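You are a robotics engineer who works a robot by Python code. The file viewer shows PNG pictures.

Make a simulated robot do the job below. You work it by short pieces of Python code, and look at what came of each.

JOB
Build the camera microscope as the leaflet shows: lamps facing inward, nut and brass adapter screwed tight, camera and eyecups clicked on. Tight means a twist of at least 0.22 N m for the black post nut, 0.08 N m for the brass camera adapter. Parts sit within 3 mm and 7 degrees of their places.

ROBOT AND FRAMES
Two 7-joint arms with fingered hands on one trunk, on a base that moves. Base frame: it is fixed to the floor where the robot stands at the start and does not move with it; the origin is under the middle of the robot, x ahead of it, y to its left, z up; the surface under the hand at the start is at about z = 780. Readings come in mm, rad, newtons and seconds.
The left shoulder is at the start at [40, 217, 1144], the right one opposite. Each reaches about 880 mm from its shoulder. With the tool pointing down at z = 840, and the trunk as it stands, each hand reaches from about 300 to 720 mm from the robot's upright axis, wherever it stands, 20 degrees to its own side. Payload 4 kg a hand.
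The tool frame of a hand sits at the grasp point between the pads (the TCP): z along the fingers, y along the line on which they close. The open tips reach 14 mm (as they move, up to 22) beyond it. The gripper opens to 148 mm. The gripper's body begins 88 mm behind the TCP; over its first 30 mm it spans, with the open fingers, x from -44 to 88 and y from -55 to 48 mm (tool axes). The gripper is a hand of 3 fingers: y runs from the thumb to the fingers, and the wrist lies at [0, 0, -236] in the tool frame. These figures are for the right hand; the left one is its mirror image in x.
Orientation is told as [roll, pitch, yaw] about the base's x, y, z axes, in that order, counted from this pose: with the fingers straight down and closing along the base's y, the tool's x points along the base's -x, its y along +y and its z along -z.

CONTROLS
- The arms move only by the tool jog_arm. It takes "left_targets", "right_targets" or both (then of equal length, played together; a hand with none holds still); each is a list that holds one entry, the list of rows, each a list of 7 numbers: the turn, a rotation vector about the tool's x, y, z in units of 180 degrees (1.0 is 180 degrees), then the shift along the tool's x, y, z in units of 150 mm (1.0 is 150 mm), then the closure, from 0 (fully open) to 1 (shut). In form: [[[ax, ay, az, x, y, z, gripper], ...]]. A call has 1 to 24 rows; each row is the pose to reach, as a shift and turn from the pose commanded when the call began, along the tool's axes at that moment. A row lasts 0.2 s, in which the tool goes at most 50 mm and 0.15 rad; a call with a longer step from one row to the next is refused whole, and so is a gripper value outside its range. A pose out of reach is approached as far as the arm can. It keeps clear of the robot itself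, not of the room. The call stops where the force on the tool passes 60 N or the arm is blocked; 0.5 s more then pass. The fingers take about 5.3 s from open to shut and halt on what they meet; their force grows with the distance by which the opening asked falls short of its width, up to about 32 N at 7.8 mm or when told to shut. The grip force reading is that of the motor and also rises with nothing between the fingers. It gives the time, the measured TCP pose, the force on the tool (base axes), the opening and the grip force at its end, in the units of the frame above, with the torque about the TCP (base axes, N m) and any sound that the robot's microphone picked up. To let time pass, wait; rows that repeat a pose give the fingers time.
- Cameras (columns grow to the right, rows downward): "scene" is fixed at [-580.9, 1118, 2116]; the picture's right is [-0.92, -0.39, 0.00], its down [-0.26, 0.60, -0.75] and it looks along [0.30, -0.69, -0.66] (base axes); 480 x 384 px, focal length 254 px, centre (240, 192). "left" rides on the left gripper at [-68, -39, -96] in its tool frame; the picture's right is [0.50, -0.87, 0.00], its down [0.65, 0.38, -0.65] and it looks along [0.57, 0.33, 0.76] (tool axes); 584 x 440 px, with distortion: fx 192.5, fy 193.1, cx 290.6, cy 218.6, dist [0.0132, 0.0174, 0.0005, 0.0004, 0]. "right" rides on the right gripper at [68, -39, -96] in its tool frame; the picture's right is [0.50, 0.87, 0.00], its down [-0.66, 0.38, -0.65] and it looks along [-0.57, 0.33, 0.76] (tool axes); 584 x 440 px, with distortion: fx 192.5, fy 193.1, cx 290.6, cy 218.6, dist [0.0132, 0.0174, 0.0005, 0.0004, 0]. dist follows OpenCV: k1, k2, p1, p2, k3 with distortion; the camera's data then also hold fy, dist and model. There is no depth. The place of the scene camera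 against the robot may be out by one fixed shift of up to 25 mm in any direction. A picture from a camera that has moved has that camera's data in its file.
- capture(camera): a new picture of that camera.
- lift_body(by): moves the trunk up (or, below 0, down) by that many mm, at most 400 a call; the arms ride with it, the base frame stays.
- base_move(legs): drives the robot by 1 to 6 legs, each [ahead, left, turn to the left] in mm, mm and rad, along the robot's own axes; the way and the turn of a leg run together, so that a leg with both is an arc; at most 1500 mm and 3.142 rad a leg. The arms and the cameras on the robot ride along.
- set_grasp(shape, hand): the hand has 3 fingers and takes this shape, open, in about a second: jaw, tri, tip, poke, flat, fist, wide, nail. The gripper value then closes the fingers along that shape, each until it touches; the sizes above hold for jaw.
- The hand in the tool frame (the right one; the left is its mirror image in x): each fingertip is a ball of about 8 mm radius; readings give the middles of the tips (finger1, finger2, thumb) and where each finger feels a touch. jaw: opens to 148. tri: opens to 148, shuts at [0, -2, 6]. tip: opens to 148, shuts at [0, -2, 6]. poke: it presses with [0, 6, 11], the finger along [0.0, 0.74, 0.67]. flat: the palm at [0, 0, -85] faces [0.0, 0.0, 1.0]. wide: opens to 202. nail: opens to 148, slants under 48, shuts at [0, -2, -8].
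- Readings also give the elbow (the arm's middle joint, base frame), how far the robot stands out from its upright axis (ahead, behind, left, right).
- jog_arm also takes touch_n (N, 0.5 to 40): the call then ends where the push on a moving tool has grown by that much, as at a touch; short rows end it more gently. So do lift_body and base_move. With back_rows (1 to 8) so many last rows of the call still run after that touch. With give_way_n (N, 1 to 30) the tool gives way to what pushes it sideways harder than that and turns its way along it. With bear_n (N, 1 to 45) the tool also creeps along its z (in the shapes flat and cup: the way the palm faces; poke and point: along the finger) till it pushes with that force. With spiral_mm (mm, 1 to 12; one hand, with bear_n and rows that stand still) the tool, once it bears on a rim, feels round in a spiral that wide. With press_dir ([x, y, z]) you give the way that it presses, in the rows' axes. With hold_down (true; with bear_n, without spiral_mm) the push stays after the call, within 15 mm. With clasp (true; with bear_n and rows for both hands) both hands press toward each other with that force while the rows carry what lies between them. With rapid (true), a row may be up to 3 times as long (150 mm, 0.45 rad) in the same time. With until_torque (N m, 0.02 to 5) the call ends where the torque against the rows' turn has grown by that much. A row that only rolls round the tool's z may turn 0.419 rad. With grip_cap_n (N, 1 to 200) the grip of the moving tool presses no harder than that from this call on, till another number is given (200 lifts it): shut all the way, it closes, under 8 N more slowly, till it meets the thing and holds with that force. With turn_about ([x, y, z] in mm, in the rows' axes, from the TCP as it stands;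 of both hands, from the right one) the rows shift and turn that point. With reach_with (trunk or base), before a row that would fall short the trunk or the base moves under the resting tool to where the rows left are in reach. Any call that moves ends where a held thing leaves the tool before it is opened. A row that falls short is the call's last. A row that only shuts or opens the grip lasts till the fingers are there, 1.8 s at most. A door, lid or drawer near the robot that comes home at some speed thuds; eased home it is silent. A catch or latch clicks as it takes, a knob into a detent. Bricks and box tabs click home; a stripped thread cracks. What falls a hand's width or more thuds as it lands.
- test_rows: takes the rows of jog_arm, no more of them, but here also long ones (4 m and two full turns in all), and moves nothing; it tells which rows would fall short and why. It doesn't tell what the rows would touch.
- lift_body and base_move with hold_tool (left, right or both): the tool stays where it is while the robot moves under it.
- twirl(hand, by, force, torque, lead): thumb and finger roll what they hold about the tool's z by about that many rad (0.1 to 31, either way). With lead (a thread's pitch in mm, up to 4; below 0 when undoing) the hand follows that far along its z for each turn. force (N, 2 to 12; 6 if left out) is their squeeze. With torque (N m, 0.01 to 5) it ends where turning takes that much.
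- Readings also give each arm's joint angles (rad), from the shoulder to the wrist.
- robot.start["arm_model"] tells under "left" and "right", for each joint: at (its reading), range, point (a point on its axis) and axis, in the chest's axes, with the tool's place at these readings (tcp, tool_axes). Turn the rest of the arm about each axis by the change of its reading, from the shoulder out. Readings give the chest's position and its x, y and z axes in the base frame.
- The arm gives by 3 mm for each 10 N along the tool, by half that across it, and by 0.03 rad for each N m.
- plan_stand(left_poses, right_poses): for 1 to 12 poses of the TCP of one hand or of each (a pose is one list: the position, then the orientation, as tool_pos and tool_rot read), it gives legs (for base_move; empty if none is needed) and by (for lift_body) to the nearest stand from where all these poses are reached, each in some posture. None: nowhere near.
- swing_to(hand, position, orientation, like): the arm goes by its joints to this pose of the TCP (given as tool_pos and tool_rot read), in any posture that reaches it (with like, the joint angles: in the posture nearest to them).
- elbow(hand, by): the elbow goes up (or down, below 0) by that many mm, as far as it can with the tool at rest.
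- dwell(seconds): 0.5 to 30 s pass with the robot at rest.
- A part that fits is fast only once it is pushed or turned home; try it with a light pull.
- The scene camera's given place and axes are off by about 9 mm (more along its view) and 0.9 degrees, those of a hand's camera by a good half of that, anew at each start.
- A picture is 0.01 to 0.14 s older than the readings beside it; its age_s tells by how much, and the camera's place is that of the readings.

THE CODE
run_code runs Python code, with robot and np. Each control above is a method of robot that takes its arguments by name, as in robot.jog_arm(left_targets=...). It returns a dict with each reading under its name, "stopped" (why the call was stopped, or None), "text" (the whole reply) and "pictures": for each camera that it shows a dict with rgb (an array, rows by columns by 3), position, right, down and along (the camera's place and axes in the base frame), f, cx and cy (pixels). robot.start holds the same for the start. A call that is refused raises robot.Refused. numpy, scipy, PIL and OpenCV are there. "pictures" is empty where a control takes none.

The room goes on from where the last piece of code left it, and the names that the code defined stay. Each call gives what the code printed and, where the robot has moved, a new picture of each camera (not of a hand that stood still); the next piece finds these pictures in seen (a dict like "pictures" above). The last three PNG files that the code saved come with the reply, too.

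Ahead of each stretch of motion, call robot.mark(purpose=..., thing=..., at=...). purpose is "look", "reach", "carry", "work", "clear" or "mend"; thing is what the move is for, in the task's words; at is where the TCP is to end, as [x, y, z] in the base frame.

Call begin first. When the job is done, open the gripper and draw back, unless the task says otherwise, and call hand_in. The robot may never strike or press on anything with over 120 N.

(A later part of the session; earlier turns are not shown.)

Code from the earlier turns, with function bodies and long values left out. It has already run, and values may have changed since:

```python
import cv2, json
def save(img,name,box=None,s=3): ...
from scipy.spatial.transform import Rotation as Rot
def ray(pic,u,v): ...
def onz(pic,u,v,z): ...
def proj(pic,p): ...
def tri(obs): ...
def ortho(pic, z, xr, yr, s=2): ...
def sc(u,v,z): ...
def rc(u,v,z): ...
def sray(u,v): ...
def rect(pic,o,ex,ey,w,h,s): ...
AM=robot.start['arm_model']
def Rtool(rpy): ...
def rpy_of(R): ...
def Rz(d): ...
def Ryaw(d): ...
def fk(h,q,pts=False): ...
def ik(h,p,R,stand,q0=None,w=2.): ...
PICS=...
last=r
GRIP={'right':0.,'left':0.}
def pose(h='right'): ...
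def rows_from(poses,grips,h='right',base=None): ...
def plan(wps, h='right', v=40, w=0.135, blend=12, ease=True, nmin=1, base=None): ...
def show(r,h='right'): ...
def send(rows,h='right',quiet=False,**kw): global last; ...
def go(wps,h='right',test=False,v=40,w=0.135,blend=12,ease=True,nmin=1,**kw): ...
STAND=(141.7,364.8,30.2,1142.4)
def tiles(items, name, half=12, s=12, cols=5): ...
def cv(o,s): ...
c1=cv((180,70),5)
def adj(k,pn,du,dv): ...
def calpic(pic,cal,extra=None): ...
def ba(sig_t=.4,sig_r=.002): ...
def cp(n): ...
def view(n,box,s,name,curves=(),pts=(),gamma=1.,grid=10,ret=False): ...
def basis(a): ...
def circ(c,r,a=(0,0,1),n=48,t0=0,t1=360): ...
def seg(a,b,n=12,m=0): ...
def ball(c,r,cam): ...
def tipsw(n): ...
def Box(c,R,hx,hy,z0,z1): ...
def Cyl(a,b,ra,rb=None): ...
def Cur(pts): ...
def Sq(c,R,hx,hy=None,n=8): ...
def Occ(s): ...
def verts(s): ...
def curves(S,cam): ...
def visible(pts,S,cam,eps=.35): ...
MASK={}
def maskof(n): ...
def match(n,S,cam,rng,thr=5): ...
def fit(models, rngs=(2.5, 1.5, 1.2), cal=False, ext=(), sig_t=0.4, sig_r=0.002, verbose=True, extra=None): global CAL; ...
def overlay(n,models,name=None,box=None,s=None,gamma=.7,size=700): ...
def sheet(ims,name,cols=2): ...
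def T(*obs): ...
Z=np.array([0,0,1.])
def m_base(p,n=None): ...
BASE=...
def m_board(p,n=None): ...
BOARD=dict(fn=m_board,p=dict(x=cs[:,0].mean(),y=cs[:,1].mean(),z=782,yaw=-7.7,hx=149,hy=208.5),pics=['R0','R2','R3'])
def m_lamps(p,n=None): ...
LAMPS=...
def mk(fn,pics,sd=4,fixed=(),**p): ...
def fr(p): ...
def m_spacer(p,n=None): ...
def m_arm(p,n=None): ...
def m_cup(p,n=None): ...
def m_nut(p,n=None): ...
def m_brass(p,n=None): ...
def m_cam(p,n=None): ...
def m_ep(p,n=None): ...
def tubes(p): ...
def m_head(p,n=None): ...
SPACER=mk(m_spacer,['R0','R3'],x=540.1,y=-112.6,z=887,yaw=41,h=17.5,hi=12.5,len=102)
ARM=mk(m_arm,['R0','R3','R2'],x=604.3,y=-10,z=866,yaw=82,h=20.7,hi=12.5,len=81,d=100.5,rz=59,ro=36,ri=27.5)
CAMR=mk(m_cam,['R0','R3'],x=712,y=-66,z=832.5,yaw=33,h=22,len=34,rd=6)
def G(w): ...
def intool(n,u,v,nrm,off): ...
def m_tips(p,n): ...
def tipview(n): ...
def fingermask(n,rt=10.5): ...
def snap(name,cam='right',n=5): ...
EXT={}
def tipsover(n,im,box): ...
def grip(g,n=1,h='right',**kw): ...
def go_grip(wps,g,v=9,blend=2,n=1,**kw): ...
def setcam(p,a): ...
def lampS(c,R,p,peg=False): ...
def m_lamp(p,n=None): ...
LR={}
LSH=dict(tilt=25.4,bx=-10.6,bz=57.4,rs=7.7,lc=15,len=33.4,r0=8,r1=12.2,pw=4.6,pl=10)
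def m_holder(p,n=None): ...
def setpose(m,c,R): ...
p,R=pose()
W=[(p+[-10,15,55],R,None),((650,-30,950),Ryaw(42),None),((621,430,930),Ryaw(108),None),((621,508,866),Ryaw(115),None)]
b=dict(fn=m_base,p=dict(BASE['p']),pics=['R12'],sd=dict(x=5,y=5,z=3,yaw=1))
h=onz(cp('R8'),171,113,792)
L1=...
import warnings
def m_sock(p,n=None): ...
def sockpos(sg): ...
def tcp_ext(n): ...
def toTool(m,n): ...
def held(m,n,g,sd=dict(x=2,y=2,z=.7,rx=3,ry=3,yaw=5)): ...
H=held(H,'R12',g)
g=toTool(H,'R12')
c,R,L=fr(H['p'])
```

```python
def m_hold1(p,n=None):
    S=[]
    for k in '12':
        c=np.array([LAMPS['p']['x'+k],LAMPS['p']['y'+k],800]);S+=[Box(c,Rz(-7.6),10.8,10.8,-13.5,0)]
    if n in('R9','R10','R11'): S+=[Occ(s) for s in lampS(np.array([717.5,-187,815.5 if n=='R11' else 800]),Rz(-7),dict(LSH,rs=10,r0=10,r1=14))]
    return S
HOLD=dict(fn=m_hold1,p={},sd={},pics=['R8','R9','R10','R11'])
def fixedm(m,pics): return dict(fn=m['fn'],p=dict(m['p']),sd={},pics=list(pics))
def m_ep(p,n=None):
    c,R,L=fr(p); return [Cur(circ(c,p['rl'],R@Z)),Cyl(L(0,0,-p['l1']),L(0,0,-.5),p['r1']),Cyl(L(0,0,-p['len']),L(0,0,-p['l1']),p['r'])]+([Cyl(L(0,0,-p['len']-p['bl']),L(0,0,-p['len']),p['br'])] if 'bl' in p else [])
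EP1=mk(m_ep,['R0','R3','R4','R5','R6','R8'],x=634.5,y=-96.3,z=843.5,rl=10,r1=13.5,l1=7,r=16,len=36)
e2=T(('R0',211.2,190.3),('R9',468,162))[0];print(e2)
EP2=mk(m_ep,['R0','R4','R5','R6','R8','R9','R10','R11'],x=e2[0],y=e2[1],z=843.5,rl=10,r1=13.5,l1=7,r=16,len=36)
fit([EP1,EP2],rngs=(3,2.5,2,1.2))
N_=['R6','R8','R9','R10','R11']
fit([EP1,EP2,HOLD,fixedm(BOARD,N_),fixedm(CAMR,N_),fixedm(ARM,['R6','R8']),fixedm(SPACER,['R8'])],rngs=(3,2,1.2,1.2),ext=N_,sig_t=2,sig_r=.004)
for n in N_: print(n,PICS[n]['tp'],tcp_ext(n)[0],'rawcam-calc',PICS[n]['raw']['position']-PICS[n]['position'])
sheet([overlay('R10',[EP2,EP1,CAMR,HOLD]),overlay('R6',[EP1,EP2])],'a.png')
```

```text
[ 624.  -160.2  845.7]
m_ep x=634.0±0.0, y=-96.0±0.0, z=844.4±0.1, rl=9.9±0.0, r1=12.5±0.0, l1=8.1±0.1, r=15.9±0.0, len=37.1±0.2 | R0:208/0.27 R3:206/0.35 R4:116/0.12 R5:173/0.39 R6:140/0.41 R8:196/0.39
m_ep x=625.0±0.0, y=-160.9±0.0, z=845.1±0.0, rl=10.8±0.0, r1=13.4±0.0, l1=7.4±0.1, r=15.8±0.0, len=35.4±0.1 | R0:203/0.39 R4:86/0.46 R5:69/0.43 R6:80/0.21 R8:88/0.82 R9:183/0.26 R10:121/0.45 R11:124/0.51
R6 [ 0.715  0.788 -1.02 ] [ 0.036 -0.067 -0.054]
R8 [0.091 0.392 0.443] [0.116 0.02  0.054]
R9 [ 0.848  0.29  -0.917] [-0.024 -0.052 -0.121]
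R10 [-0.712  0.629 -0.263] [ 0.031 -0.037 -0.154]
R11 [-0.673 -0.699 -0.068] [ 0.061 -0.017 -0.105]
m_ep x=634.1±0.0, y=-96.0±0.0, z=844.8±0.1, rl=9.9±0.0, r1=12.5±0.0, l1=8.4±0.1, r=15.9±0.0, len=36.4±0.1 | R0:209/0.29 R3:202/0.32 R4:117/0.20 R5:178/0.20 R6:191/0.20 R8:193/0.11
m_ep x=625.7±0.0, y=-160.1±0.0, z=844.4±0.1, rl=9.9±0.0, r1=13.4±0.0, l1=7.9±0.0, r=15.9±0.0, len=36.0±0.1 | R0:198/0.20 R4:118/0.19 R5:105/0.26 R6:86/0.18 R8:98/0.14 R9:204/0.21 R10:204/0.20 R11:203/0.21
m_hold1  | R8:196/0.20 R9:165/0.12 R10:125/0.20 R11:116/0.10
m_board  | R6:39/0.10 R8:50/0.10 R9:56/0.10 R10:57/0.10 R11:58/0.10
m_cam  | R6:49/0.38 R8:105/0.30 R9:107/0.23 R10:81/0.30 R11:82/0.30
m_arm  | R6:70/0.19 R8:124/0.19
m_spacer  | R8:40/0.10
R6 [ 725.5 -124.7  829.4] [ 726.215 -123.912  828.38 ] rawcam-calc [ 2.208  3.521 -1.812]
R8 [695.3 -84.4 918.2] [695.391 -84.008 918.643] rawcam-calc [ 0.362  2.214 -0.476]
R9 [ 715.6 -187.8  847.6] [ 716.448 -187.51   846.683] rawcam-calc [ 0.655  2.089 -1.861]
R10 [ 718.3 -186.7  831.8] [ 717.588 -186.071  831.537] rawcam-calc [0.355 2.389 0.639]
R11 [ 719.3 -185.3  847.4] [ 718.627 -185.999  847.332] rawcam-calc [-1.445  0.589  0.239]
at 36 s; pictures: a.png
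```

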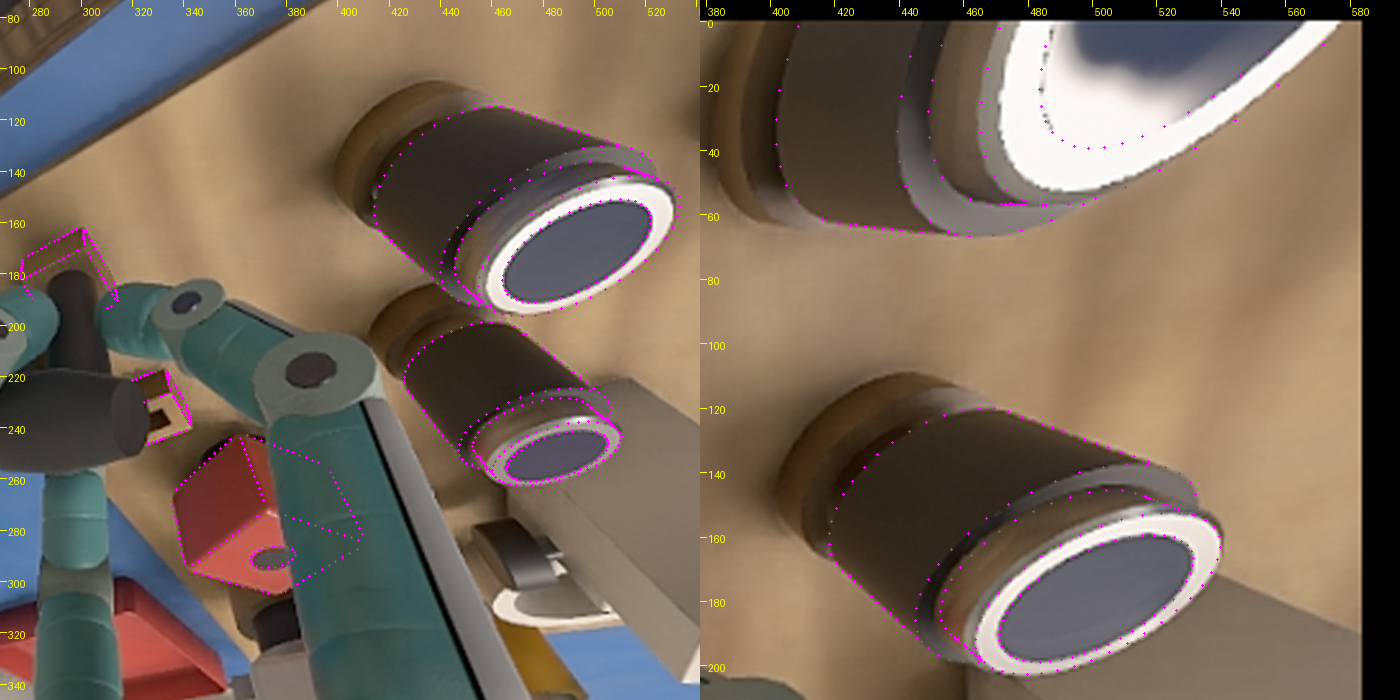

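```python
def rel(d,dR=None,about=None,g=None,v=5,**kw):
    p,R=pose(); d=np.array(d,float); dR=np.eye(3) if dR is None else dR
    if about is not None: a=R@np.array(about,float); d=d+a-dR@a
    return go([(p+d,dR@R,g)],v=v,**kw)
def locate(n,ms,rngs=(3,2,1.2),sig_t=1.5,sig_r=.003):
    fit([fixedm(m,[n]) for m in ms],rngs=rngs,ext=[n],sig_t=sig_t,sig_r=sig_r)
def occl(m,hs,grow=0):
    return dict(m,fn=lambda p,n=None:m['fn'](p,n)+[Occ(s) for h in hs for s in h['fn'](h['p'],n) if s[0] in('box','cyl')])
rel([.8,.6,-6],Rz(-1),v=4)
snap('R13')
H=held(H,'R13',g);locate('R13',[occl(BASE,[H])]);H=held(H,'R13',g)
fit([H],rngs=(2,1.2,1)); g=toTool(H,'R13'); print(g[0])
c,R,L=fr(H['p']); print('peg end',L(0,0,-13.1),'socket',sockpos(-1),'tcp',tcp_ext('R13')[0])
sheet([overlay('R13',[BASE,H],box=(265,140,325,200)),view('R13',(275,150,315,190),17.5,None,gamma=.5,ret=True)],'a.png')
```

```text
t 36.9 stop: None | pos [619.6, 507.8, 860.2] rot deg [  0.11   0.23 114.48] | F [0.3, -0.8, -0.4] T [-0.01, -0.02, -0.02] | w 13.2 gf 5.5 
  tips [[13.3, 8.1, 5.1], [-10.7, 5.4, 5.8], [-0.6, -13.7, 6.5]] q [1.443, 0.524, -1.534, 1.792, -2.302, 1.908, 0.754]
  > right_touch: [[7.9, 3.9, 5.1], [-6.7, 4.2, 5.2], [0.8, -7.6, 5.7]]
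  > right joints allow a turn about the tool's z of: [2.618, -4.014]
camera place differs by [ 2.025 -3.815  2.401]
R13 [ 0.15   0.121 -0.464] [ 0.442  0.147 -0.023]
<lambda>  | R13:234/0.19
m_lamp x=619.6±0.2, y=507.2±0.1, z=828.1±0.2, rx=0.3±0.1, ry=-0.4±0.2, yaw=87.1±0.4 | R13:134/0.12
[ 0.749  0.408 31.628]
peg end [619.697 507.252 815.006] socket [620.031 507.127 812.673] tcp [619.75  507.921 859.736]
at 37 s; pictures: scene, right, a.png
```

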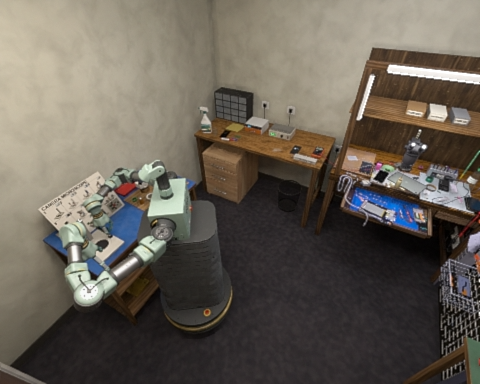

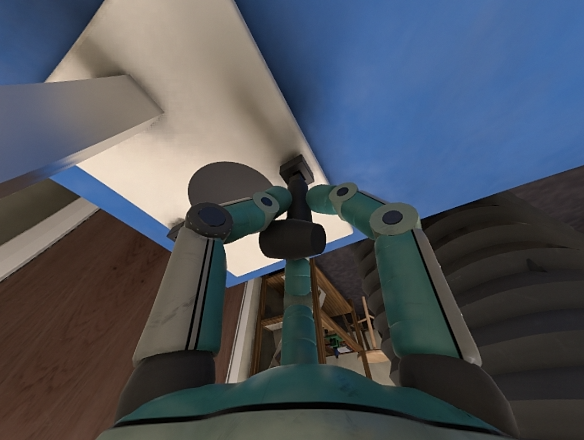

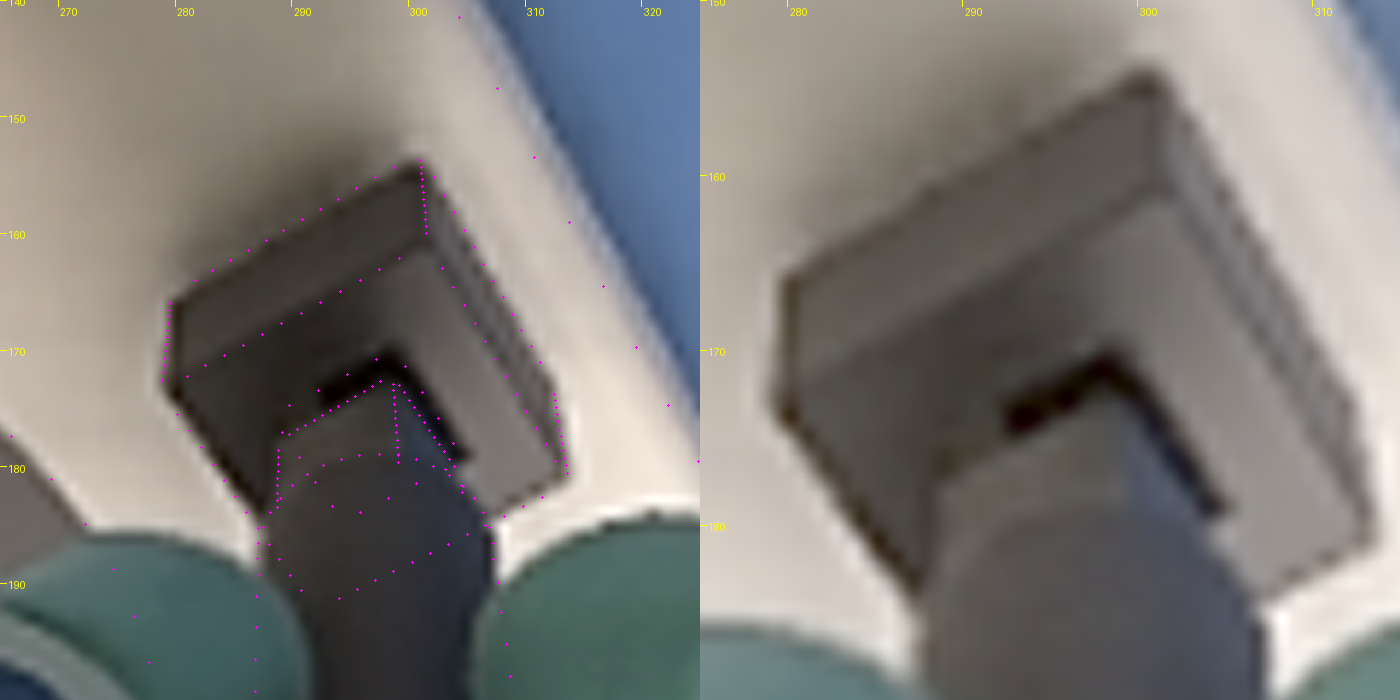

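```python
rel([.3,-.1,-16.5],Rz(-.7),v=2.5,touch_n=2.5)
snap('R14')
H=held(H,'R14',g);locate('R14',[occl(BASE,[H])]);H=held(H,'R14',g)
fit([H],rngs=(3,2,1.2,1))
c,R,L=fr(H['p']); print('stem foot',c,'socket',sockpos(-1),'tcp',tcp_ext('R14')[0])
sheet([overlay('R14',[BASE,H],box=(240,150,360,270)),view('R14',(270,150,320,200),14,None,gamma=.5,ret=True)],'a.png')
```

```text
t 39.0 stop: None | pos [619.4, 508.2, 843.9] rot deg [ -0.29   0.29 113.5 ] | F [-0.8, -0.3, -0.3] T [-0.01, 0.03, 0.0] | w 12.9 gf 5.1 
  tips [[13.4, 7.7, 6.2], [-10.7, 5.4, 5.8], [-0.3, -13.0, 4.2]] q [1.414, 0.524, -1.543, 1.789, -2.327, 1.887, 0.782]
  > right_touch: [[8.4, 4.1, 5.4], [-5.1, 4.2, 5.9], [-0.3, -8.0, 6.4]]
  > right joints allow a turn about the tool's z of: [2.618, -4.014]
camera place differs by [ 1.363 -2.675  0.639]
R14 [ 0.724 -0.431  1.027] [0.293 0.139 0.003]
<lambda>  | R14:196/0.21
m_lamp x=620.2±0.2, y=506.9±0.2, z=813.3±0.2, rx=0.6±0.2, ry=-0.9±0.2, yaw=86.2±0.5 | R14:108/0.30
stem foot [620.17  506.894 813.288] socket [620.031 507.127 812.673] tcp [620.124 507.769 844.927]
at 39 s; pictures: scene, right, a.png
```

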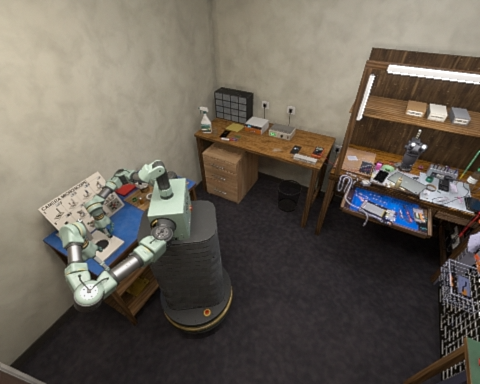

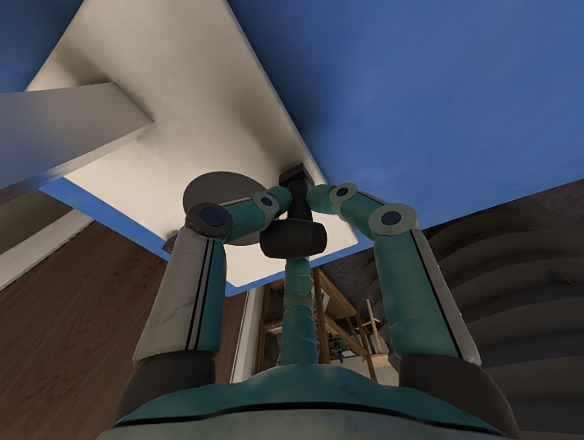

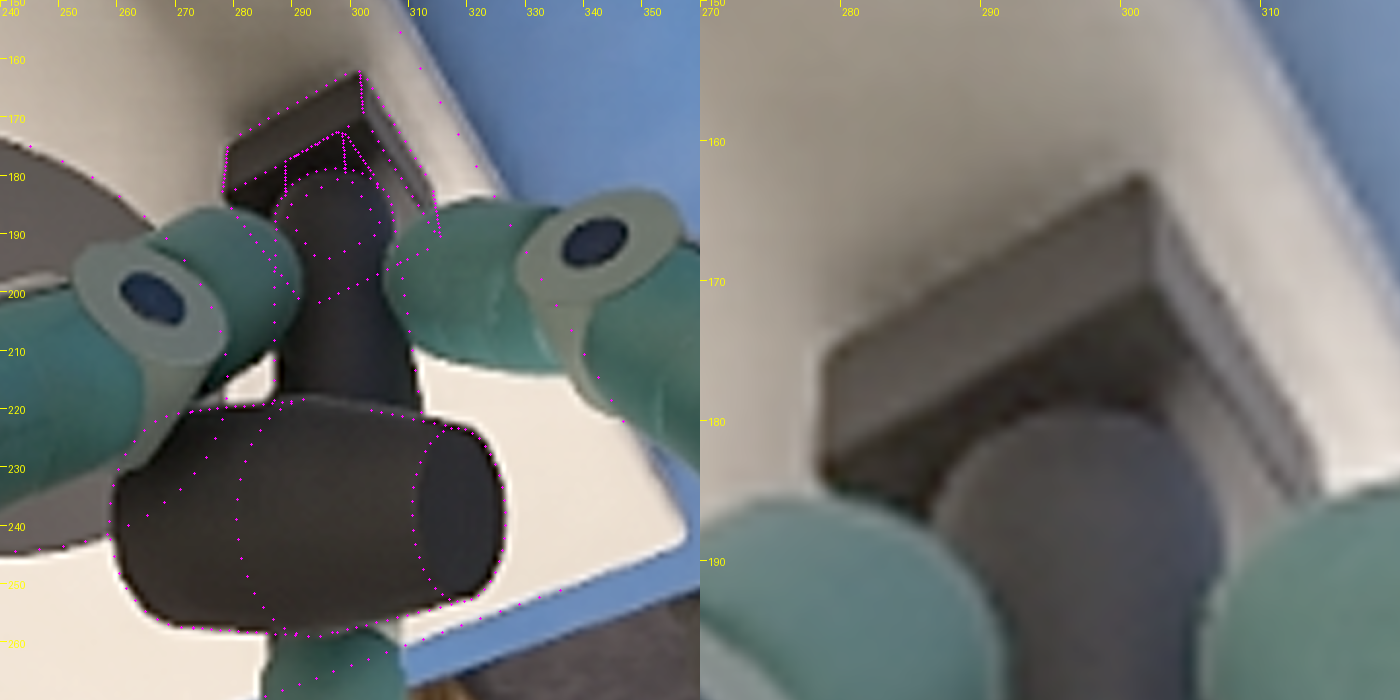

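```python
robot.mark(purpose="work",thing="lamp",at=[620,508,842])
rel([0,0,-3.5],v=1.2,touch_n=2)
L1['sd']=dict(x=3,y=3,z=4,rx=5,ry=5,yaw=5);L1['p'].update(pw=4.7,pl=13.1)
fit([L1],rngs=(2,1.5,1.2))
c,R,L=fr(L1['p']);R=R@LR[1]['R0']
for s in lampS(c,R,LSH): print(s[1:],)
def m_table(p,n=None): return Sq([p['x'],p['y'],p['z']],Rz(p['yaw']),p['hx'],p['hy'],80)
print(T(('R4',244.5,272),('R5',63,178),('R6',2,207),('R9',103,236)))
print(T(('R0',225,39.5),('R9',238,111)),onz(cp('R0'),225,39.5,780))
```

```text
t 40.2 stop: stopped in row 4 (right hand): the force on the tool changed by as much as was asked; the commanded pose now lies on the row's line, as far along as the tool got | pos [619.4, 507.9, 843.2] rot deg [ -0.17   0.29 113.5 ] | F [0.0, 0.4, 0.2] T [0.01, -0.01, -0.04] | w 13.9 gf 5.3 
  tips [[13.2, 8.0, 5.5], [-10.7, 5.4, 5.8], [-0.4, -14.0, 5.8]] q [1.412, 0.522, -1.543, 1.792, -2.328, 1.887, 0.785]
  > right_touch: [[8.2, 4.2, 5.3], [-6.4, 4.2, 5.2], [-0.3, -8.2, 6.2]]
  > right joints allow a turn about the tool's z of: [2.618, -4.014]
  > stopped in row 4 (right hand): the force on the tool changed by as much as was asked; the commanded pose now lies on the row's line, as far along as the tool got
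m_lamp x=743.5±0.4, y=-167.7±0.1, z=795.6±1.0, rx=-5.4±0.5, ry=11.3±0.3, yaw=-4.9±0.1 | R8:267/0.18
(array([ 743.51 , -167.653,  795.646]), array([ 790.479, -171.701,  786.621]), np.float64(7.830813384978583), np.float64(7.830813384978583))
(array([ 801.449, -161.674,  783.464]), array([ 793.22 , -175.999,  786.482]), np.float64(7.739492556403274), np.float64(11.708496981322531))
(array([ 793.22 , -175.999,  786.482]), array([ 784.416, -191.326,  789.712]), np.float64(11.708496981322531), np.float64(11.708496981322531))
(array([ 955.5, -257.1,  778.2]), array([ 0. , -0.1,  0.1,  0. ,  0.1, -0.3, -0.4,  0.4]))
(array([ 452.8, -179.4, 1309.5]), array([-10225. , -10039.5, -10238. , -10111. ])) [ 417.115 -213.144  780.   ]
at 40 s; pictures: scene
```

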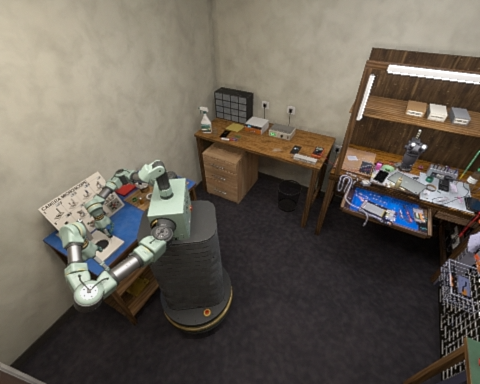

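```python
def lamp_grasp(phiC=204,ctr=(6.8,-2.3,47.6),tilt=0):
    # tool pose in the lamp's frame (x facing, z up); tool z = +y; finger2 at lamp azimuth phiC
    z=np.array([0,1.,0]); f2=np.array([np.cos(np.radians(phiC)),0,np.sin(np.radians(phiC))])
    x=Rot.from_rotvec(-np.radians(150)*z).apply(f2); R=np.stack([x,np.cross(z,x),z],1)
    R=Rot.from_euler('x',-tilt,degrees=True).as_matrix()@R
    return np.array(ctr)-6*R[:,2],R
gp,gR=lamp_grasp()
c,R,L=fr(L1['p']);Rl=R@LR[1]['R0']; c=c+[-1,.3,3]
pk,Rk=c+Rl@gp,Rl@gR; print(pk,np.degrees(rpy_of(Rk)))
Rs=Rz(BASE['p']['yaw']-90); ps,Rp=sockpos(1)+Rs@gp,Rs@gR; print(ps,Rp)
q=last['right_joint angles']
q1,e=ik('right',pk,Rk,STAND,q);print(q1,e)
for zc in (1142,1050,1250):
    q2,e=ik('right',ps,Rp,STAND[:3]+(zc,),q);print(q2,e,[np.round(Rz(30.2)@a+[146,369,zc]) for a in fk('right',q2,True)[2][3:]])
go([((620,508,920),None,None),(ps+[0,0,100],Rp,None),(ps,None,None)],test=True)
```

```text
[ 790.271 -177.339  798.532] [10.204  7.29  80.325]
[623.251 644.54  860.273] [[-0.083  0.009  0.996]
 [-0.991  0.104 -0.084]
 [-0.105 -0.995  0.   ]]
[ 1.172  1.152 -1.411  0.193 -2.135  1.794 -0.819] 13.475463535349137
[ 1.701 -0.381 -2.546  1.516 -2.842  2.141  2.071] 83.16068164207537 [array([ 497.,  497., 1163.]), array([ 488.,  560., 1093.]), array([430., 644., 935.]), array([483., 639., 922.])]
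[ 1.901 -0.381 -2.463  1.655 -2.842  2.234  1.992] 58.80826681736022 [array([ 486.,  493., 1138.]), array([ 475.,  557., 1071.]), array([416., 643., 913.]), array([471., 640., 905.])]
[ 1.452 -0.381 -2.546  1.239 -2.842  2.036  2.041] 114.6167755328358 [array([ 493.,  495., 1188.]), array([ 489.,  562., 1123.]), array([433., 663., 974.]), array([484., 656., 955.])]
19 rows: right hand would fall short: row 15, 16, 17, 18, 19 (row 15: joint 2, 5 at its end (1 is at the shoulder); short by 10.0 mm and 0.122 rad; another posture of the arm reaches the last pose; with reach_with the robot looks for a place from which the rows are in reach)
right fingertips at the last pose, as now bent (base frame): [[627.0, 631.0, 851.0], [630.0, 655.0, 856.0], [628.0, 642.0, 875.0]]
at 40 s; pictures: scene
```

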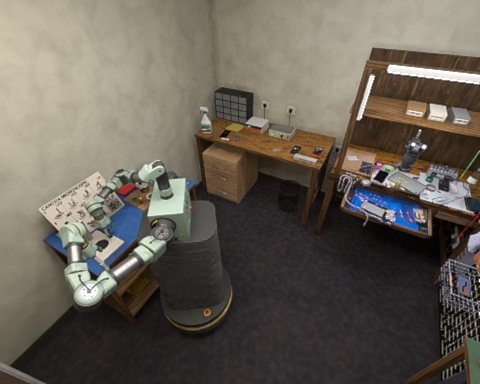

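```python
print('walls',onz(cp('R1'),325,207,0),onz(cp('R1'),415,172,0),onz(cp('R1'),480,165,0))
rg=np.array(AM['right']['range'])
def margin(q): return np.min(np.minimum(q-rg[:,0],rg[:,1]-q))
res=[]
for x in (0,70,140):
  for y in (365,450,550):
    for hd in (0,15,30,45):
      for zc in (1142,1020):
        st=(x,y,hd,zc);q2,e=ik('right',ps,Rp,st,q)
        if e<1:
            pts=[np.round(Rz(hd)@a+[x,y,zc]) for a in fk('right',q2,True)[2]]
            res.append((round(margin(q2),2),st,q2,pts[3],np.linalg.norm(pts[5][:2]-[x,y]).round()))
for r_ in res: print(*r_)
for st in ((141.7,365,20,1142),(135,290,30,1142),(135,290,20,1142),(141.7,365,30,1050),(141.7,365,40,1050),(138,320,30,1050)): print(st,*ik('right',pk,Rk,st,q))
```

```text
walls [ 751.155 1337.305    0.   ] [ 133.812 1363.067    0.   ] [-207.921 1510.919    0.   ]
(141.7, 365, 20, 1142) [ 1.296  0.931 -1.476  0.192 -2.207  1.79  -0.766] 25.47137745809258
(135, 290, 30, 1142) [ 1.204  1.221 -1.476  0.603 -2.131  1.835 -0.499] 0.06784087298184871
(135, 290, 20, 1142) [ 1.316  0.83  -1.482  0.201 -2.252  1.869 -0.693] 4.148836390066535
(141.7, 365, 30, 1050) [ 1.497  1.177 -1.58   0.197 -2.354  2.028 -0.96 ] 6.197396728276987
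(141.7, 365, 40, 1050) [ 1.419  1.422 -1.545  0.227 -2.31   2.022 -0.996] 1.0149411533671586
(138, 320, 30, 1050) [ 1.506  1.281 -1.582  0.581 -2.363  2.093 -0.714] 0.07513254074349789
at 40 s; pictures: none, as the robot has not moved
```

```python
# faster FK / IK
def _prep(h):
    m=AM[h];A=np.array(m['axis']);A/=np.linalg.norm(A,axis=1)[:,None]
    K=np.array([[[0,-a[2],a[1]],[a[2],0,-a[0]],[-a[1],a[0],0]] for a in A]); return A,K,K@K,np.array(m['point']),np.array(m['at']),np.array(m['tcp']),np.array(m['tool_axes']).T,np.array(m['range'])
KP={h:_prep(h) for h in ('left','right')}
def fkj(h,q):
    A,K,K2,Pn,at,tcp,TA,_=KP[h];R=np.eye(3);t=np.zeros(3);ax=np.zeros((7,3));pt=np.zeros((7,3));d=q-at
    Rs_=np.eye(3)+np.sin(d)[:,None,None]*K+(1-np.cos(d))[:,None,None]*K2
    for i in range(7):
        ax[i]=R@A[i];pt[i]=R@Pn[i]+t;R=R@Rs_[i];t=pt[i]-R@Pn[i]
    p=R@tcp+t; return p,R@TA,np.r_[np.cross(ax,p-pt).T,300*ax.T],pt
def ik(h,p,R,stand,q0=None,it=80,mg=.02):
    x,y,hd,zc=stand; Rb=Rz(hd); c=np.array([x,y,zc])+Rb@np.array([6.,0,0]); pl=Rb.T@(np.array(p)-c); Rl=Rb.T@R
    rg=KP[h][7];q=np.clip(np.array(KP[h][4] if q0 is None else q0,float),rg[:,0]+mg,rg[:,1]-mg)
    for k in range(it):
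        a,b,J,_=fkj(h,q); e=np.r_[pl-a,300*cv2.Rodrigues(Rl@b.T)[0].ravel()]; n=np.linalg.norm(e)
        if n<.1: break
        if n>80: e*=80/n
        dq=J.T@np.linalg.solve(J@J.T+100*np.eye(6),e); bl=((q<=rg[:,0]+mg)&(dq<0))|((q>=rg[:,1]-mg)&(dq>0))
        if bl.any(): J=J*~bl; dq=J.T@np.linalg.solve(J@J.T+100*np.eye(6),e)
        dq*=min(1,.3/np.abs(dq).max()); q=np.clip(q+dq,rg[:,0]+mg,rg[:,1]-mg)
    return q,n
def joints_w(q,st,h='right'): return np.round((fkj(h,q)[3]+[6,0,0])@Rz(st[2]).T+[st[0],st[1],st[3]])
rs=np.random.RandomState(0)
for phi in (204,324):
  gp,gR=lamp_grasp(phi);ps,Rp=sockpos(1)+Rs@gp,Rs@gR
  for st in (STAND,(135,290,30,1142),(60,500,0,1142),(60,500,0,950),(0,400,30,1000)):
    out={}
    for k in range(40):
        q2,e=ik('right',ps,Rp,st,q if k==0 else rs.uniform(rg[:,0],rg[:,1]),mg=.1)
        if e<1:
            key=(np.sign(q2[5]),np.sign(q2[4]));d=np.linalg.norm(q2-q)
            if key not in out or d<out[key][0]: out[key]=(d,q2)
    for d,q2 in out.values(): print(phi,st,round(d,2),q2,joints_w(q2,st)[3])
```

```text
204 (141.7, 364.8, 30.2, 1142.4) 3.77 [ 0.515 -0.229 -1.062  1.273  1.175  2.109  0.803] [393. 385. 847.]
204 (141.7, 364.8, 30.2, 1142.4) 4.71 [ 0.406 -0.301 -0.879  1.273 -0.832 -1.875 -1.057] [354. 388. 837.]
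204 (141.7, 364.8, 30.2, 1142.4) 5.31 [ 0.712 -0.157 -1.37   1.273  0.096 -2.527 -0.481] [449. 392. 879.]
204 (60, 500, 0, 1142) 4.11 [ 0.441 -0.301 -1.071  1.274  1.479  1.436  1.08 ] [261. 416. 841.]
204 (60, 500, 0, 1142) 4.41 [ 0.441 -0.301 -1.071  1.275 -0.838 -1.436 -1.238] [261. 416. 841.]
204 (60, 500, 0, 1142) 5.23 [ 1.075 -0.272 -1.978  1.274  0.483 -2.242 -0.292] [399. 407. 970.]
204 (60, 500, 0, 950) 4.15 [ 0.834 -0.301 -1.156  1.642  1.664  1.989  0.464] [362. 417. 732.]
204 (60, 500, 0, 950) 5.83 [ 1.642 -0.284 -1.942  1.642  1.242 -2.551 -0.014] [444. 412. 966.]
204 (60, 500, 0, 950) 5.05 [ 0.834 -0.301 -1.156  1.643 -0.165 -1.989 -1.366] [362. 417. 732.]
204 (0, 400, 30, 1000) 4.69 [ 0.595 -0.301 -0.458  1.496 -0.88  -1.469 -1.668] [271. 446. 731.]
204 (0, 400, 30, 1000) 4.02 [ 0.757 -0.082 -0.8    1.496  1.508  1.894  0.581] [348. 409. 753.]
204 (0, 400, 30, 1000) 5.48 [ 1.153  0.115 -1.43   1.496  0.577 -2.539 -0.509] [442. 390. 857.]
324 (141.7, 364.8, 30.2, 1142.4) 4.27 [ 0.406 -0.301 -0.878  1.274  1.113  1.875 -1.206] [354. 388. 837.]
324 (141.7, 364.8, 30.2, 1142.4) 6.0 [ 0.571 -0.202 -1.152  1.274 -0.356 -2.227 -2.888] [411. 386. 854.]
324 (60, 500, 0, 1142) 4.48 [ 0.441 -0.301 -1.071  1.275  1.479  1.436 -1.015] [261. 416. 841.]
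324 (60, 500, 0, 1142) 5.89 [ 0.881 -0.22  -1.7    1.275  0.055 -2.058 -2.722] [370. 392. 918.]
324 (60, 500, 0, 1142) 5.82 [ 0.768 -0.215 -1.541  1.275 -0.183 -1.921 -2.902] [346. 390. 892.]
324 (60, 500, 0, 950) 5.0 [ 0.834 -0.301 -1.156  1.643 -0.165 -1.99   2.823] [362. 417. 732.]
324 (60, 500, 0, 950) 4.79 [ 0.838 -0.3   -1.16   1.643  1.665  1.995 -1.63 ] [363. 417. 733.]
324 (60, 500, 0, 950) 6.32 [ 1.144 -0.22  -1.458  1.643  0.423 -2.383 -2.896] [422. 391. 811.]
324 (0, 400, 30, 1000) 4.36 [ 0.595 -0.301 -0.458  1.496 -0.88  -1.469  2.52 ] [271. 446. 731.]
324 (0, 400, 30, 1000) 4.65 [ 0.666 -0.187 -0.623  1.496  1.462  1.678 -1.496] [309. 426. 737.]
324 (0, 400, 30, 1000) 6.22 [ 1.017  0.081 -1.225  1.496  0.234 -2.356 -2.902] [420. 390. 818.]
at 40 s; pictures: none, as the robot has not moved
```

```python
gp,gR=lamp_grasp(204);ps,Rp=sockpos(1)+Rs@gp,Rs@gR
qB=np.array([1.5,1.0,-1.6,1.3,2.1,-1.9,-1.0]); qH=np.array([0.712,-0.157,-1.37,1.273,0.096,-2.4,-0.481])
Rep=Rz(-4.8)@Rot.from_euler('y',-32,degrees=True).as_matrix()
TP={'pick':(pk+[0,0,0],Rk,qB),'pickup':(pk+[10,0,50],Rk,qB),'place':(ps,Rp,qH),'placeup':(ps+[0,0,40],Rp,qH),'post':((726,570,1100),Ryaw(90),qB),'postlow':((726,570,890),Ryaw(90),qB),'ep':((560,615,1070),Rep@Ryaw(90),qB)}
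for st in [STAND,(135,290,30,1142),(136,300,40,1142),(137,320,45,1142),(138,330,55,1142),(138,320,40,1080),(136,300,50,1142)]:
    print(st)
    for k,(p_,R_,q0) in TP.items():
        q2,e=ik('right',p_,R_,st,q0,mg=.08);print('  ',k,q2,round(e,1),joints_w(q2,st)[3])
```

```text
(141.7, 364.8, 30.2, 1142.4)
   pick [ 0.859  1.163 -0.352  0.424  1.479 -2.055 -2.665] 20.4 [ 571.  -20. 1064.]
   pickup [ 0.982  1.128 -0.04   0.413  1.161 -2.228 -2.662] 22.4 [ 580.  -13. 1081.]
   place [ 0.703 -0.159 -1.355  1.273  0.063 -2.506 -0.505] 0.0 [447. 392. 877.]
   placeup [ 0.732 -0.152 -1.313  1.386  0.09  -2.574 -0.577] 0.1 [456. 394. 884.]
   post [ 1.888  0.216 -1.555  0.891  2.618 -2.317 -1.059] 0.0 [ 609.  328. 1258.]
   postlow [ 1.514  0.31  -1.525  1.136  2.133 -1.92  -1.169] 0.0 [ 637.  305. 1126.]
   ep [ 2.034  0.031 -1.708  1.716  2.339 -2.169 -0.16 ] 0.0 [ 561.  378. 1305.]
(135, 290, 30, 1142)
   pick [ 1.208  1.221 -1.483  0.601  2.171 -1.833 -2.484] 0.1 [ 571.  -94. 1091.]
   pickup [ 1.343  1.218 -1.467  0.571  2.161 -1.999 -2.426] 0.0 [ 577.  -90. 1111.]
   place [ 0.868 -0.321 -1.495  0.915  0.225 -2.374 -0.418] 17.6 [432. 377. 928.]
   placeup [ 0.979 -0.321 -1.57   1.001  0.504 -2.546 -0.298] 8.0 [450. 387. 956.]
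   post [ 1.726 -0.214 -0.183  0.345  1.355 -2.685 -1.182] 25.1 [ 538.  367. 1229.]
   postlow [ 1.515 -0.005 -1.482  0.599  2.089 -1.922 -1.395] 0.0 [ 579.  332. 1127.]
   ep [ 1.964 -0.151 -1.683  1.351  2.277 -2.201 -0.323] 0.0 [ 523.  360. 1278.]
(136, 300, 40, 1142)
   pick [ 1.164  1.488 -1.708  0.69   2.357 -1.667 -2.597] 0.0 [ 581.  -83. 1115.]
   pickup [ 1.317  1.503 -1.625  0.672  2.279 -1.884 -2.501] 0.1 [ 581.  -84. 1127.]
   place [ 0.763 -0.173 -1.252  1.082  0.079 -2.479 -0.46 ] 0.0 [443. 392. 894.]
   placeup [ 0.787 -0.156 -1.208  1.208  0.099 -2.553 -0.533] 0.0 [453. 392. 900.]
   post [ 1.887  0.269 -1.577  0.795  2.604 -2.336 -1.03 ] 0.0 [ 613.  327. 1256.]
   postlow [ 1.519  0.379 -1.53   1.064  2.136 -1.91  -1.144] 0.0 [ 644.  303. 1127.]
   ep [ 2.015  0.069 -1.761  1.578  2.355 -2.204 -0.16 ] 0.0 [ 560.  377. 1297.]
(137, 320, 45, 1142)
   pick [ 1.22   1.556 -2.018  0.571  2.585 -1.583 -2.789] 0.1 [ 596.  -44. 1119.]
   pickup [ 1.374  1.588 -1.832  0.55   2.389 -1.819 -2.667] 0.0 [ 593.  -48. 1130.]
   place [ 0.68  -0.039 -1.159  1.294  0.069 -2.597 -0.47 ] 0.1 [460. 394. 868.]
   placeup [ 0.706 -0.031 -1.121  1.406  0.089 -2.662 -0.546] 0.0 [467. 397. 875.]
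   post [ 1.921  0.497 -1.612  1.072  2.637 -2.315 -0.908] 0.1 [ 647.  313. 1258.]
   postlow [ 1.525  0.589 -1.55   1.288  2.145 -1.895 -1.049] 0.0 [ 672.  296. 1130.]
   ep [ 2.057  0.209 -1.799  1.75   2.399 -2.206 -0.053] 0.0 [ 582.  391. 1308.]
(138, 330, 55, 1142)
   pick [ 2.135  1.808 -2.486  0.341  2.241 -1.766 -2.867] 0.1 [ 609.   -4. 1086.]
   pickup [ 1.907  1.757 -2.199  0.3    2.262 -1.889 -2.838] 0.1 [ 617.    2. 1111.]
   place [ 0.559  0.121 -0.992  1.51   0.055 -2.722 -0.472] 0.0 [475. 399. 842.]
   placeup [ 0.587  0.124 -0.961  1.615  0.072 -2.782 -0.554] 0.0 [482. 406. 849.]
   post [ 1.99   0.803 -1.662  1.34   2.68  -2.341 -0.756] 0.0 [ 683.  307. 1253.]
   postlow [ 1.532  0.897 -1.57   1.531  2.147 -1.874 -0.95 ] 0.1 [ 702.  292. 1134.]
   ep [ 2.12   0.418 -1.867  1.945  2.472 -2.238  0.103] 0.0 [ 611.  413. 1317.]
(138, 320, 40, 1080)
   pick [ 1.365  1.549 -1.642  0.684  2.27  -1.915 -2.518] 0.0 [ 572.  -76. 1071.]
   pickup [ 1.519  1.513 -1.523  0.595  2.186 -2.162 -2.439] 0.0 [ 582.  -65. 1079.]
   place [ 0.762 -0.108 -1.173  1.374  0.105 -2.636 -0.586] 0.0 [464. 397. 829.]
   placeup [ 0.798 -0.112 -1.133  1.457  0.129 -2.692 -0.657] 0.1 [471. 404. 840.]
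   post [ 1.993  0.253 -1.591  0.703  2.782 -2.524 -0.956] 0.0 [ 602.  343. 1230.]
   postlow [ 1.632  0.442 -1.543  1.162  2.275 -2.02  -1.05 ] 0.0 [ 655.  301. 1104.]
   ep [ 2.148  0.105 -1.742  1.574  2.5   -2.259 -0.187] 0.0 [ 552.  372. 1278.]
(136, 300, 50, 1142)
   pick [ 1.442  1.704 -2.168  0.704  2.484 -1.563 -2.718] 0.0 [ 592.  -63. 1129.]
   pickup [ 1.514  1.741 -1.903  0.691  2.319 -1.827 -2.582] 0.0 [ 586.  -69. 1134.]
   place [ 0.678 -0.005 -1.093  1.282  0.072 -2.615 -0.457] 0.0 [462. 395. 868.]
   placeup [ 0.703  0.004 -1.057  1.395  0.089 -2.68  -0.534] 0.0 [470. 398. 875.]
   post [ 1.933  0.576 -1.629  1.101  2.64  -2.323 -0.867] 0.0 [ 656.  311. 1257.]
   postlow [ 1.527  0.671 -1.556  1.314  2.147 -1.888 -1.021] 0.1 [ 681.  294. 1131.]
   ep [ 2.062  0.265 -1.829  1.745  2.416 -2.224 -0.024] 0.1 [ 587.  394. 1307.]
at 40 s; pictures: none, as the robot has not moved
```

```python
def release_go(g,wps,n=1,v=30,blend=8,**kw):
    b=pose(); GRIP['right']=g; poses,grips=plan(wps,v=v,blend=blend)
    return send(rows_from([b]*n+poses,[g]*n+grips),**kw)
p,R=pose()
robot.mark(purpose="clear",thing="lamp",at=[620,508,940])
release_go(G(44),[(p+[0,0,97],R,None)],v=24)
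snap('R15')
LA=dict(fn=m_lamp,p=dict(H['p'],peg=0,x=620,y=507.1,z=812.7,rx=0,ry=0,yaw=85.2),sd=dict(x=2,y=2,z=2,rx=3,ry=3,yaw=5),pics=['R15'])
locate('R15',[occl(BASE,[LA])]);fit([LA])
overlay('R15',[BASE,LA],'a.png',box=(200,80,360,220),size=900)
robot.mark(purpose="mend",thing="fallen lamp",at=[790,-177,800])
last=robot.base_move(legs=[[-47,-52,.223]]);show(last);print(last['robot x, y, heading'],last['chest position'])
```

```text
t 43.1 stop: None | pos [618.1, 505.8, 941.9] rot deg [ -0.29   0.29 113.39] | F [-0.8, -0.1, -0.2] T [0.0, 0.01, 0.03] | w 44.5 gf 0.0 
  tips [[26.3, 15.0, 5.6], [-26.3, 15.2, 6.8], [0.1, -30.7, 5.8]] q [1.606, 0.531, -1.499, 1.812, -2.206, 2.028, 0.726]
  > right joints allow a turn about the tool's z of: [2.618, -3.84]
camera place differs by [ 1.366 -3.5    0.239]
R15 [ 1.097 -0.11   0.927] [0.307 0.097 0.033]
<lambda>  | R15:286/0.21
m_lamp x=619.8±0.3, y=507.1±0.2, z=811.8±0.6, rx=0.2±0.2, ry=-0.3±0.3, yaw=85.2±0.5 | R15:167/0.11
t 45.1 stop: None | pos [569.3, 539.5, 942.4] rot deg [  0.06   0.23 126.28] | F [0.4, -0.2, -0.9] T [0.04, 0.0, -0.02] | w 44.5 gf 0.0 
  tips [[26.3, 15.0, 5.6], [-26.3, 15.2, 6.8], [0.1, -30.7, 5.8]] q [1.606, 0.531, -1.499, 1.805, -2.201, 2.026, 0.719]
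[133.3, 297.5, 0.751] [138.2, 298.8, 1143.3]
at 45 s; pictures: scene, right, left, a.png
```

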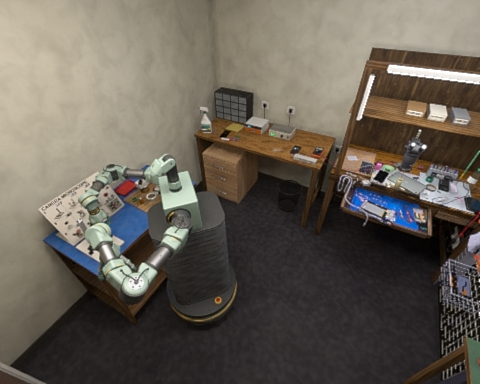

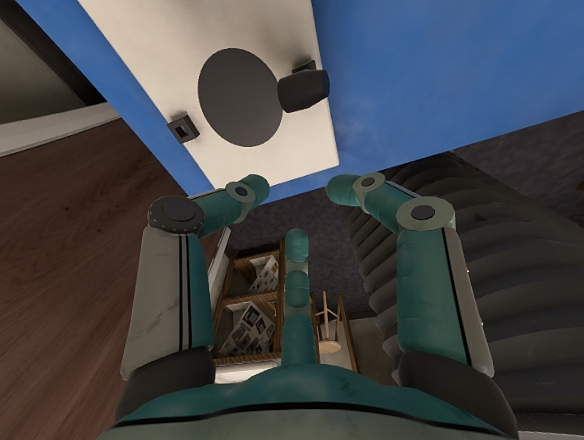

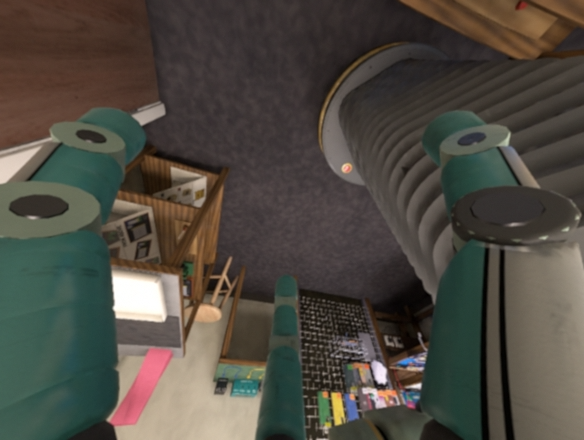

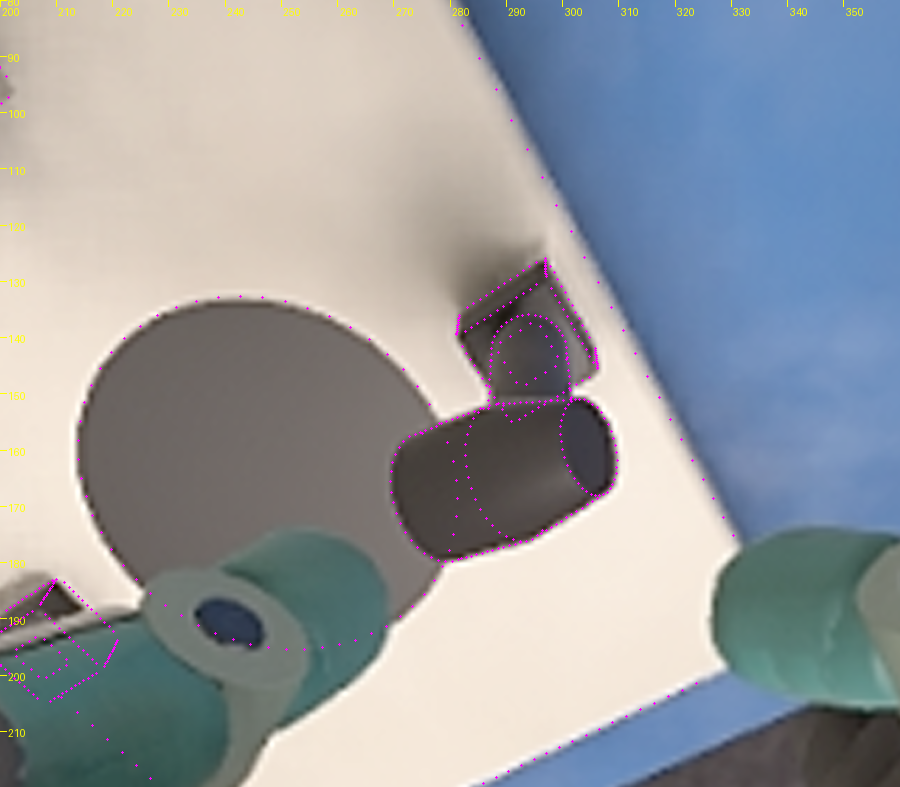

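```python
snap('R16')
STAND=(133.3,297.5,43.0,1143.3)
hv=pk-45*Rk[:,2]
W=[((640,30,965),Ryaw(95),G(46)),((765,-150,925),Rk,None),(hv,None,None)]
go(W,test=True)
robot.mark(purpose="mend",thing="fallen lamp",at=[790,-177,800])
go(W,v=45,blend=25)
snap('R17')
L1['pics']=['R8','R17']
HOLD['pics']=['R17']
locate('R17',[HOLD,BOARD,CAMR,EP1,EP2,ARM,SPACER])
L1['p'].update(x=742.5,z=798.6)
fit([L1],rngs=(4,3,2,1.2))
sheet([tipsover('R17',overlay('R17',[L1,BOARD,HOLD],box=(220,110,380,270)),(220,110,380,270)),overlay('R8',[L1,BOARD],box=(135,60,235,160))],'a.png')
```

```text
camera place differs by [ 1.911 -1.681  0.039]
23 rows: every row is in reach
right fingertips at the last pose, as now bent (base frame): [[779.0, -197.0, 841.0], [788.0, -146.0, 833.0], [827.0, -180.0, 829.0]]
t 50.6 stop: None | pos [799.3, -174.4, 837.4] rot deg [10.37  7.28 80.39] | F [-0.6, -0.5, 0.7] T [-0.02, 0.0, 0.02] | w 46.7 gf 0.1 
  tips [[27.1, 16.8, 4.6], [-26.3, 16.7, 6.1], [0.0, -31.1, 5.7]] q [1.248, 1.583, -1.665, 0.73, -1.925, 1.789, -0.503]
  > right joints allow a turn about the tool's z of: [3.491, -2.443]
R17 [-0.197  0.277 -0.612] [ 0.205 -0.017 -0.034]
m_hold1  | R17:116/0.10
m_board  | R17:92/0.08
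m_cam  | R17:71/0.20
m_ep  | R17:57/0.21
m_ep  | 
m_arm  | R17:140/0.20
m_spacer  | R17:49/0.30
m_lamp x=741.8±0.1, y=-167.4±0.1, z=799.6±0.1, rx=-4.9±0.4, ry=12.3±0.2, yaw=-4.5±0.1 | R8:265/0.22 R17:149/0.25
at 51 s; pictures: scene, right, a.png
```

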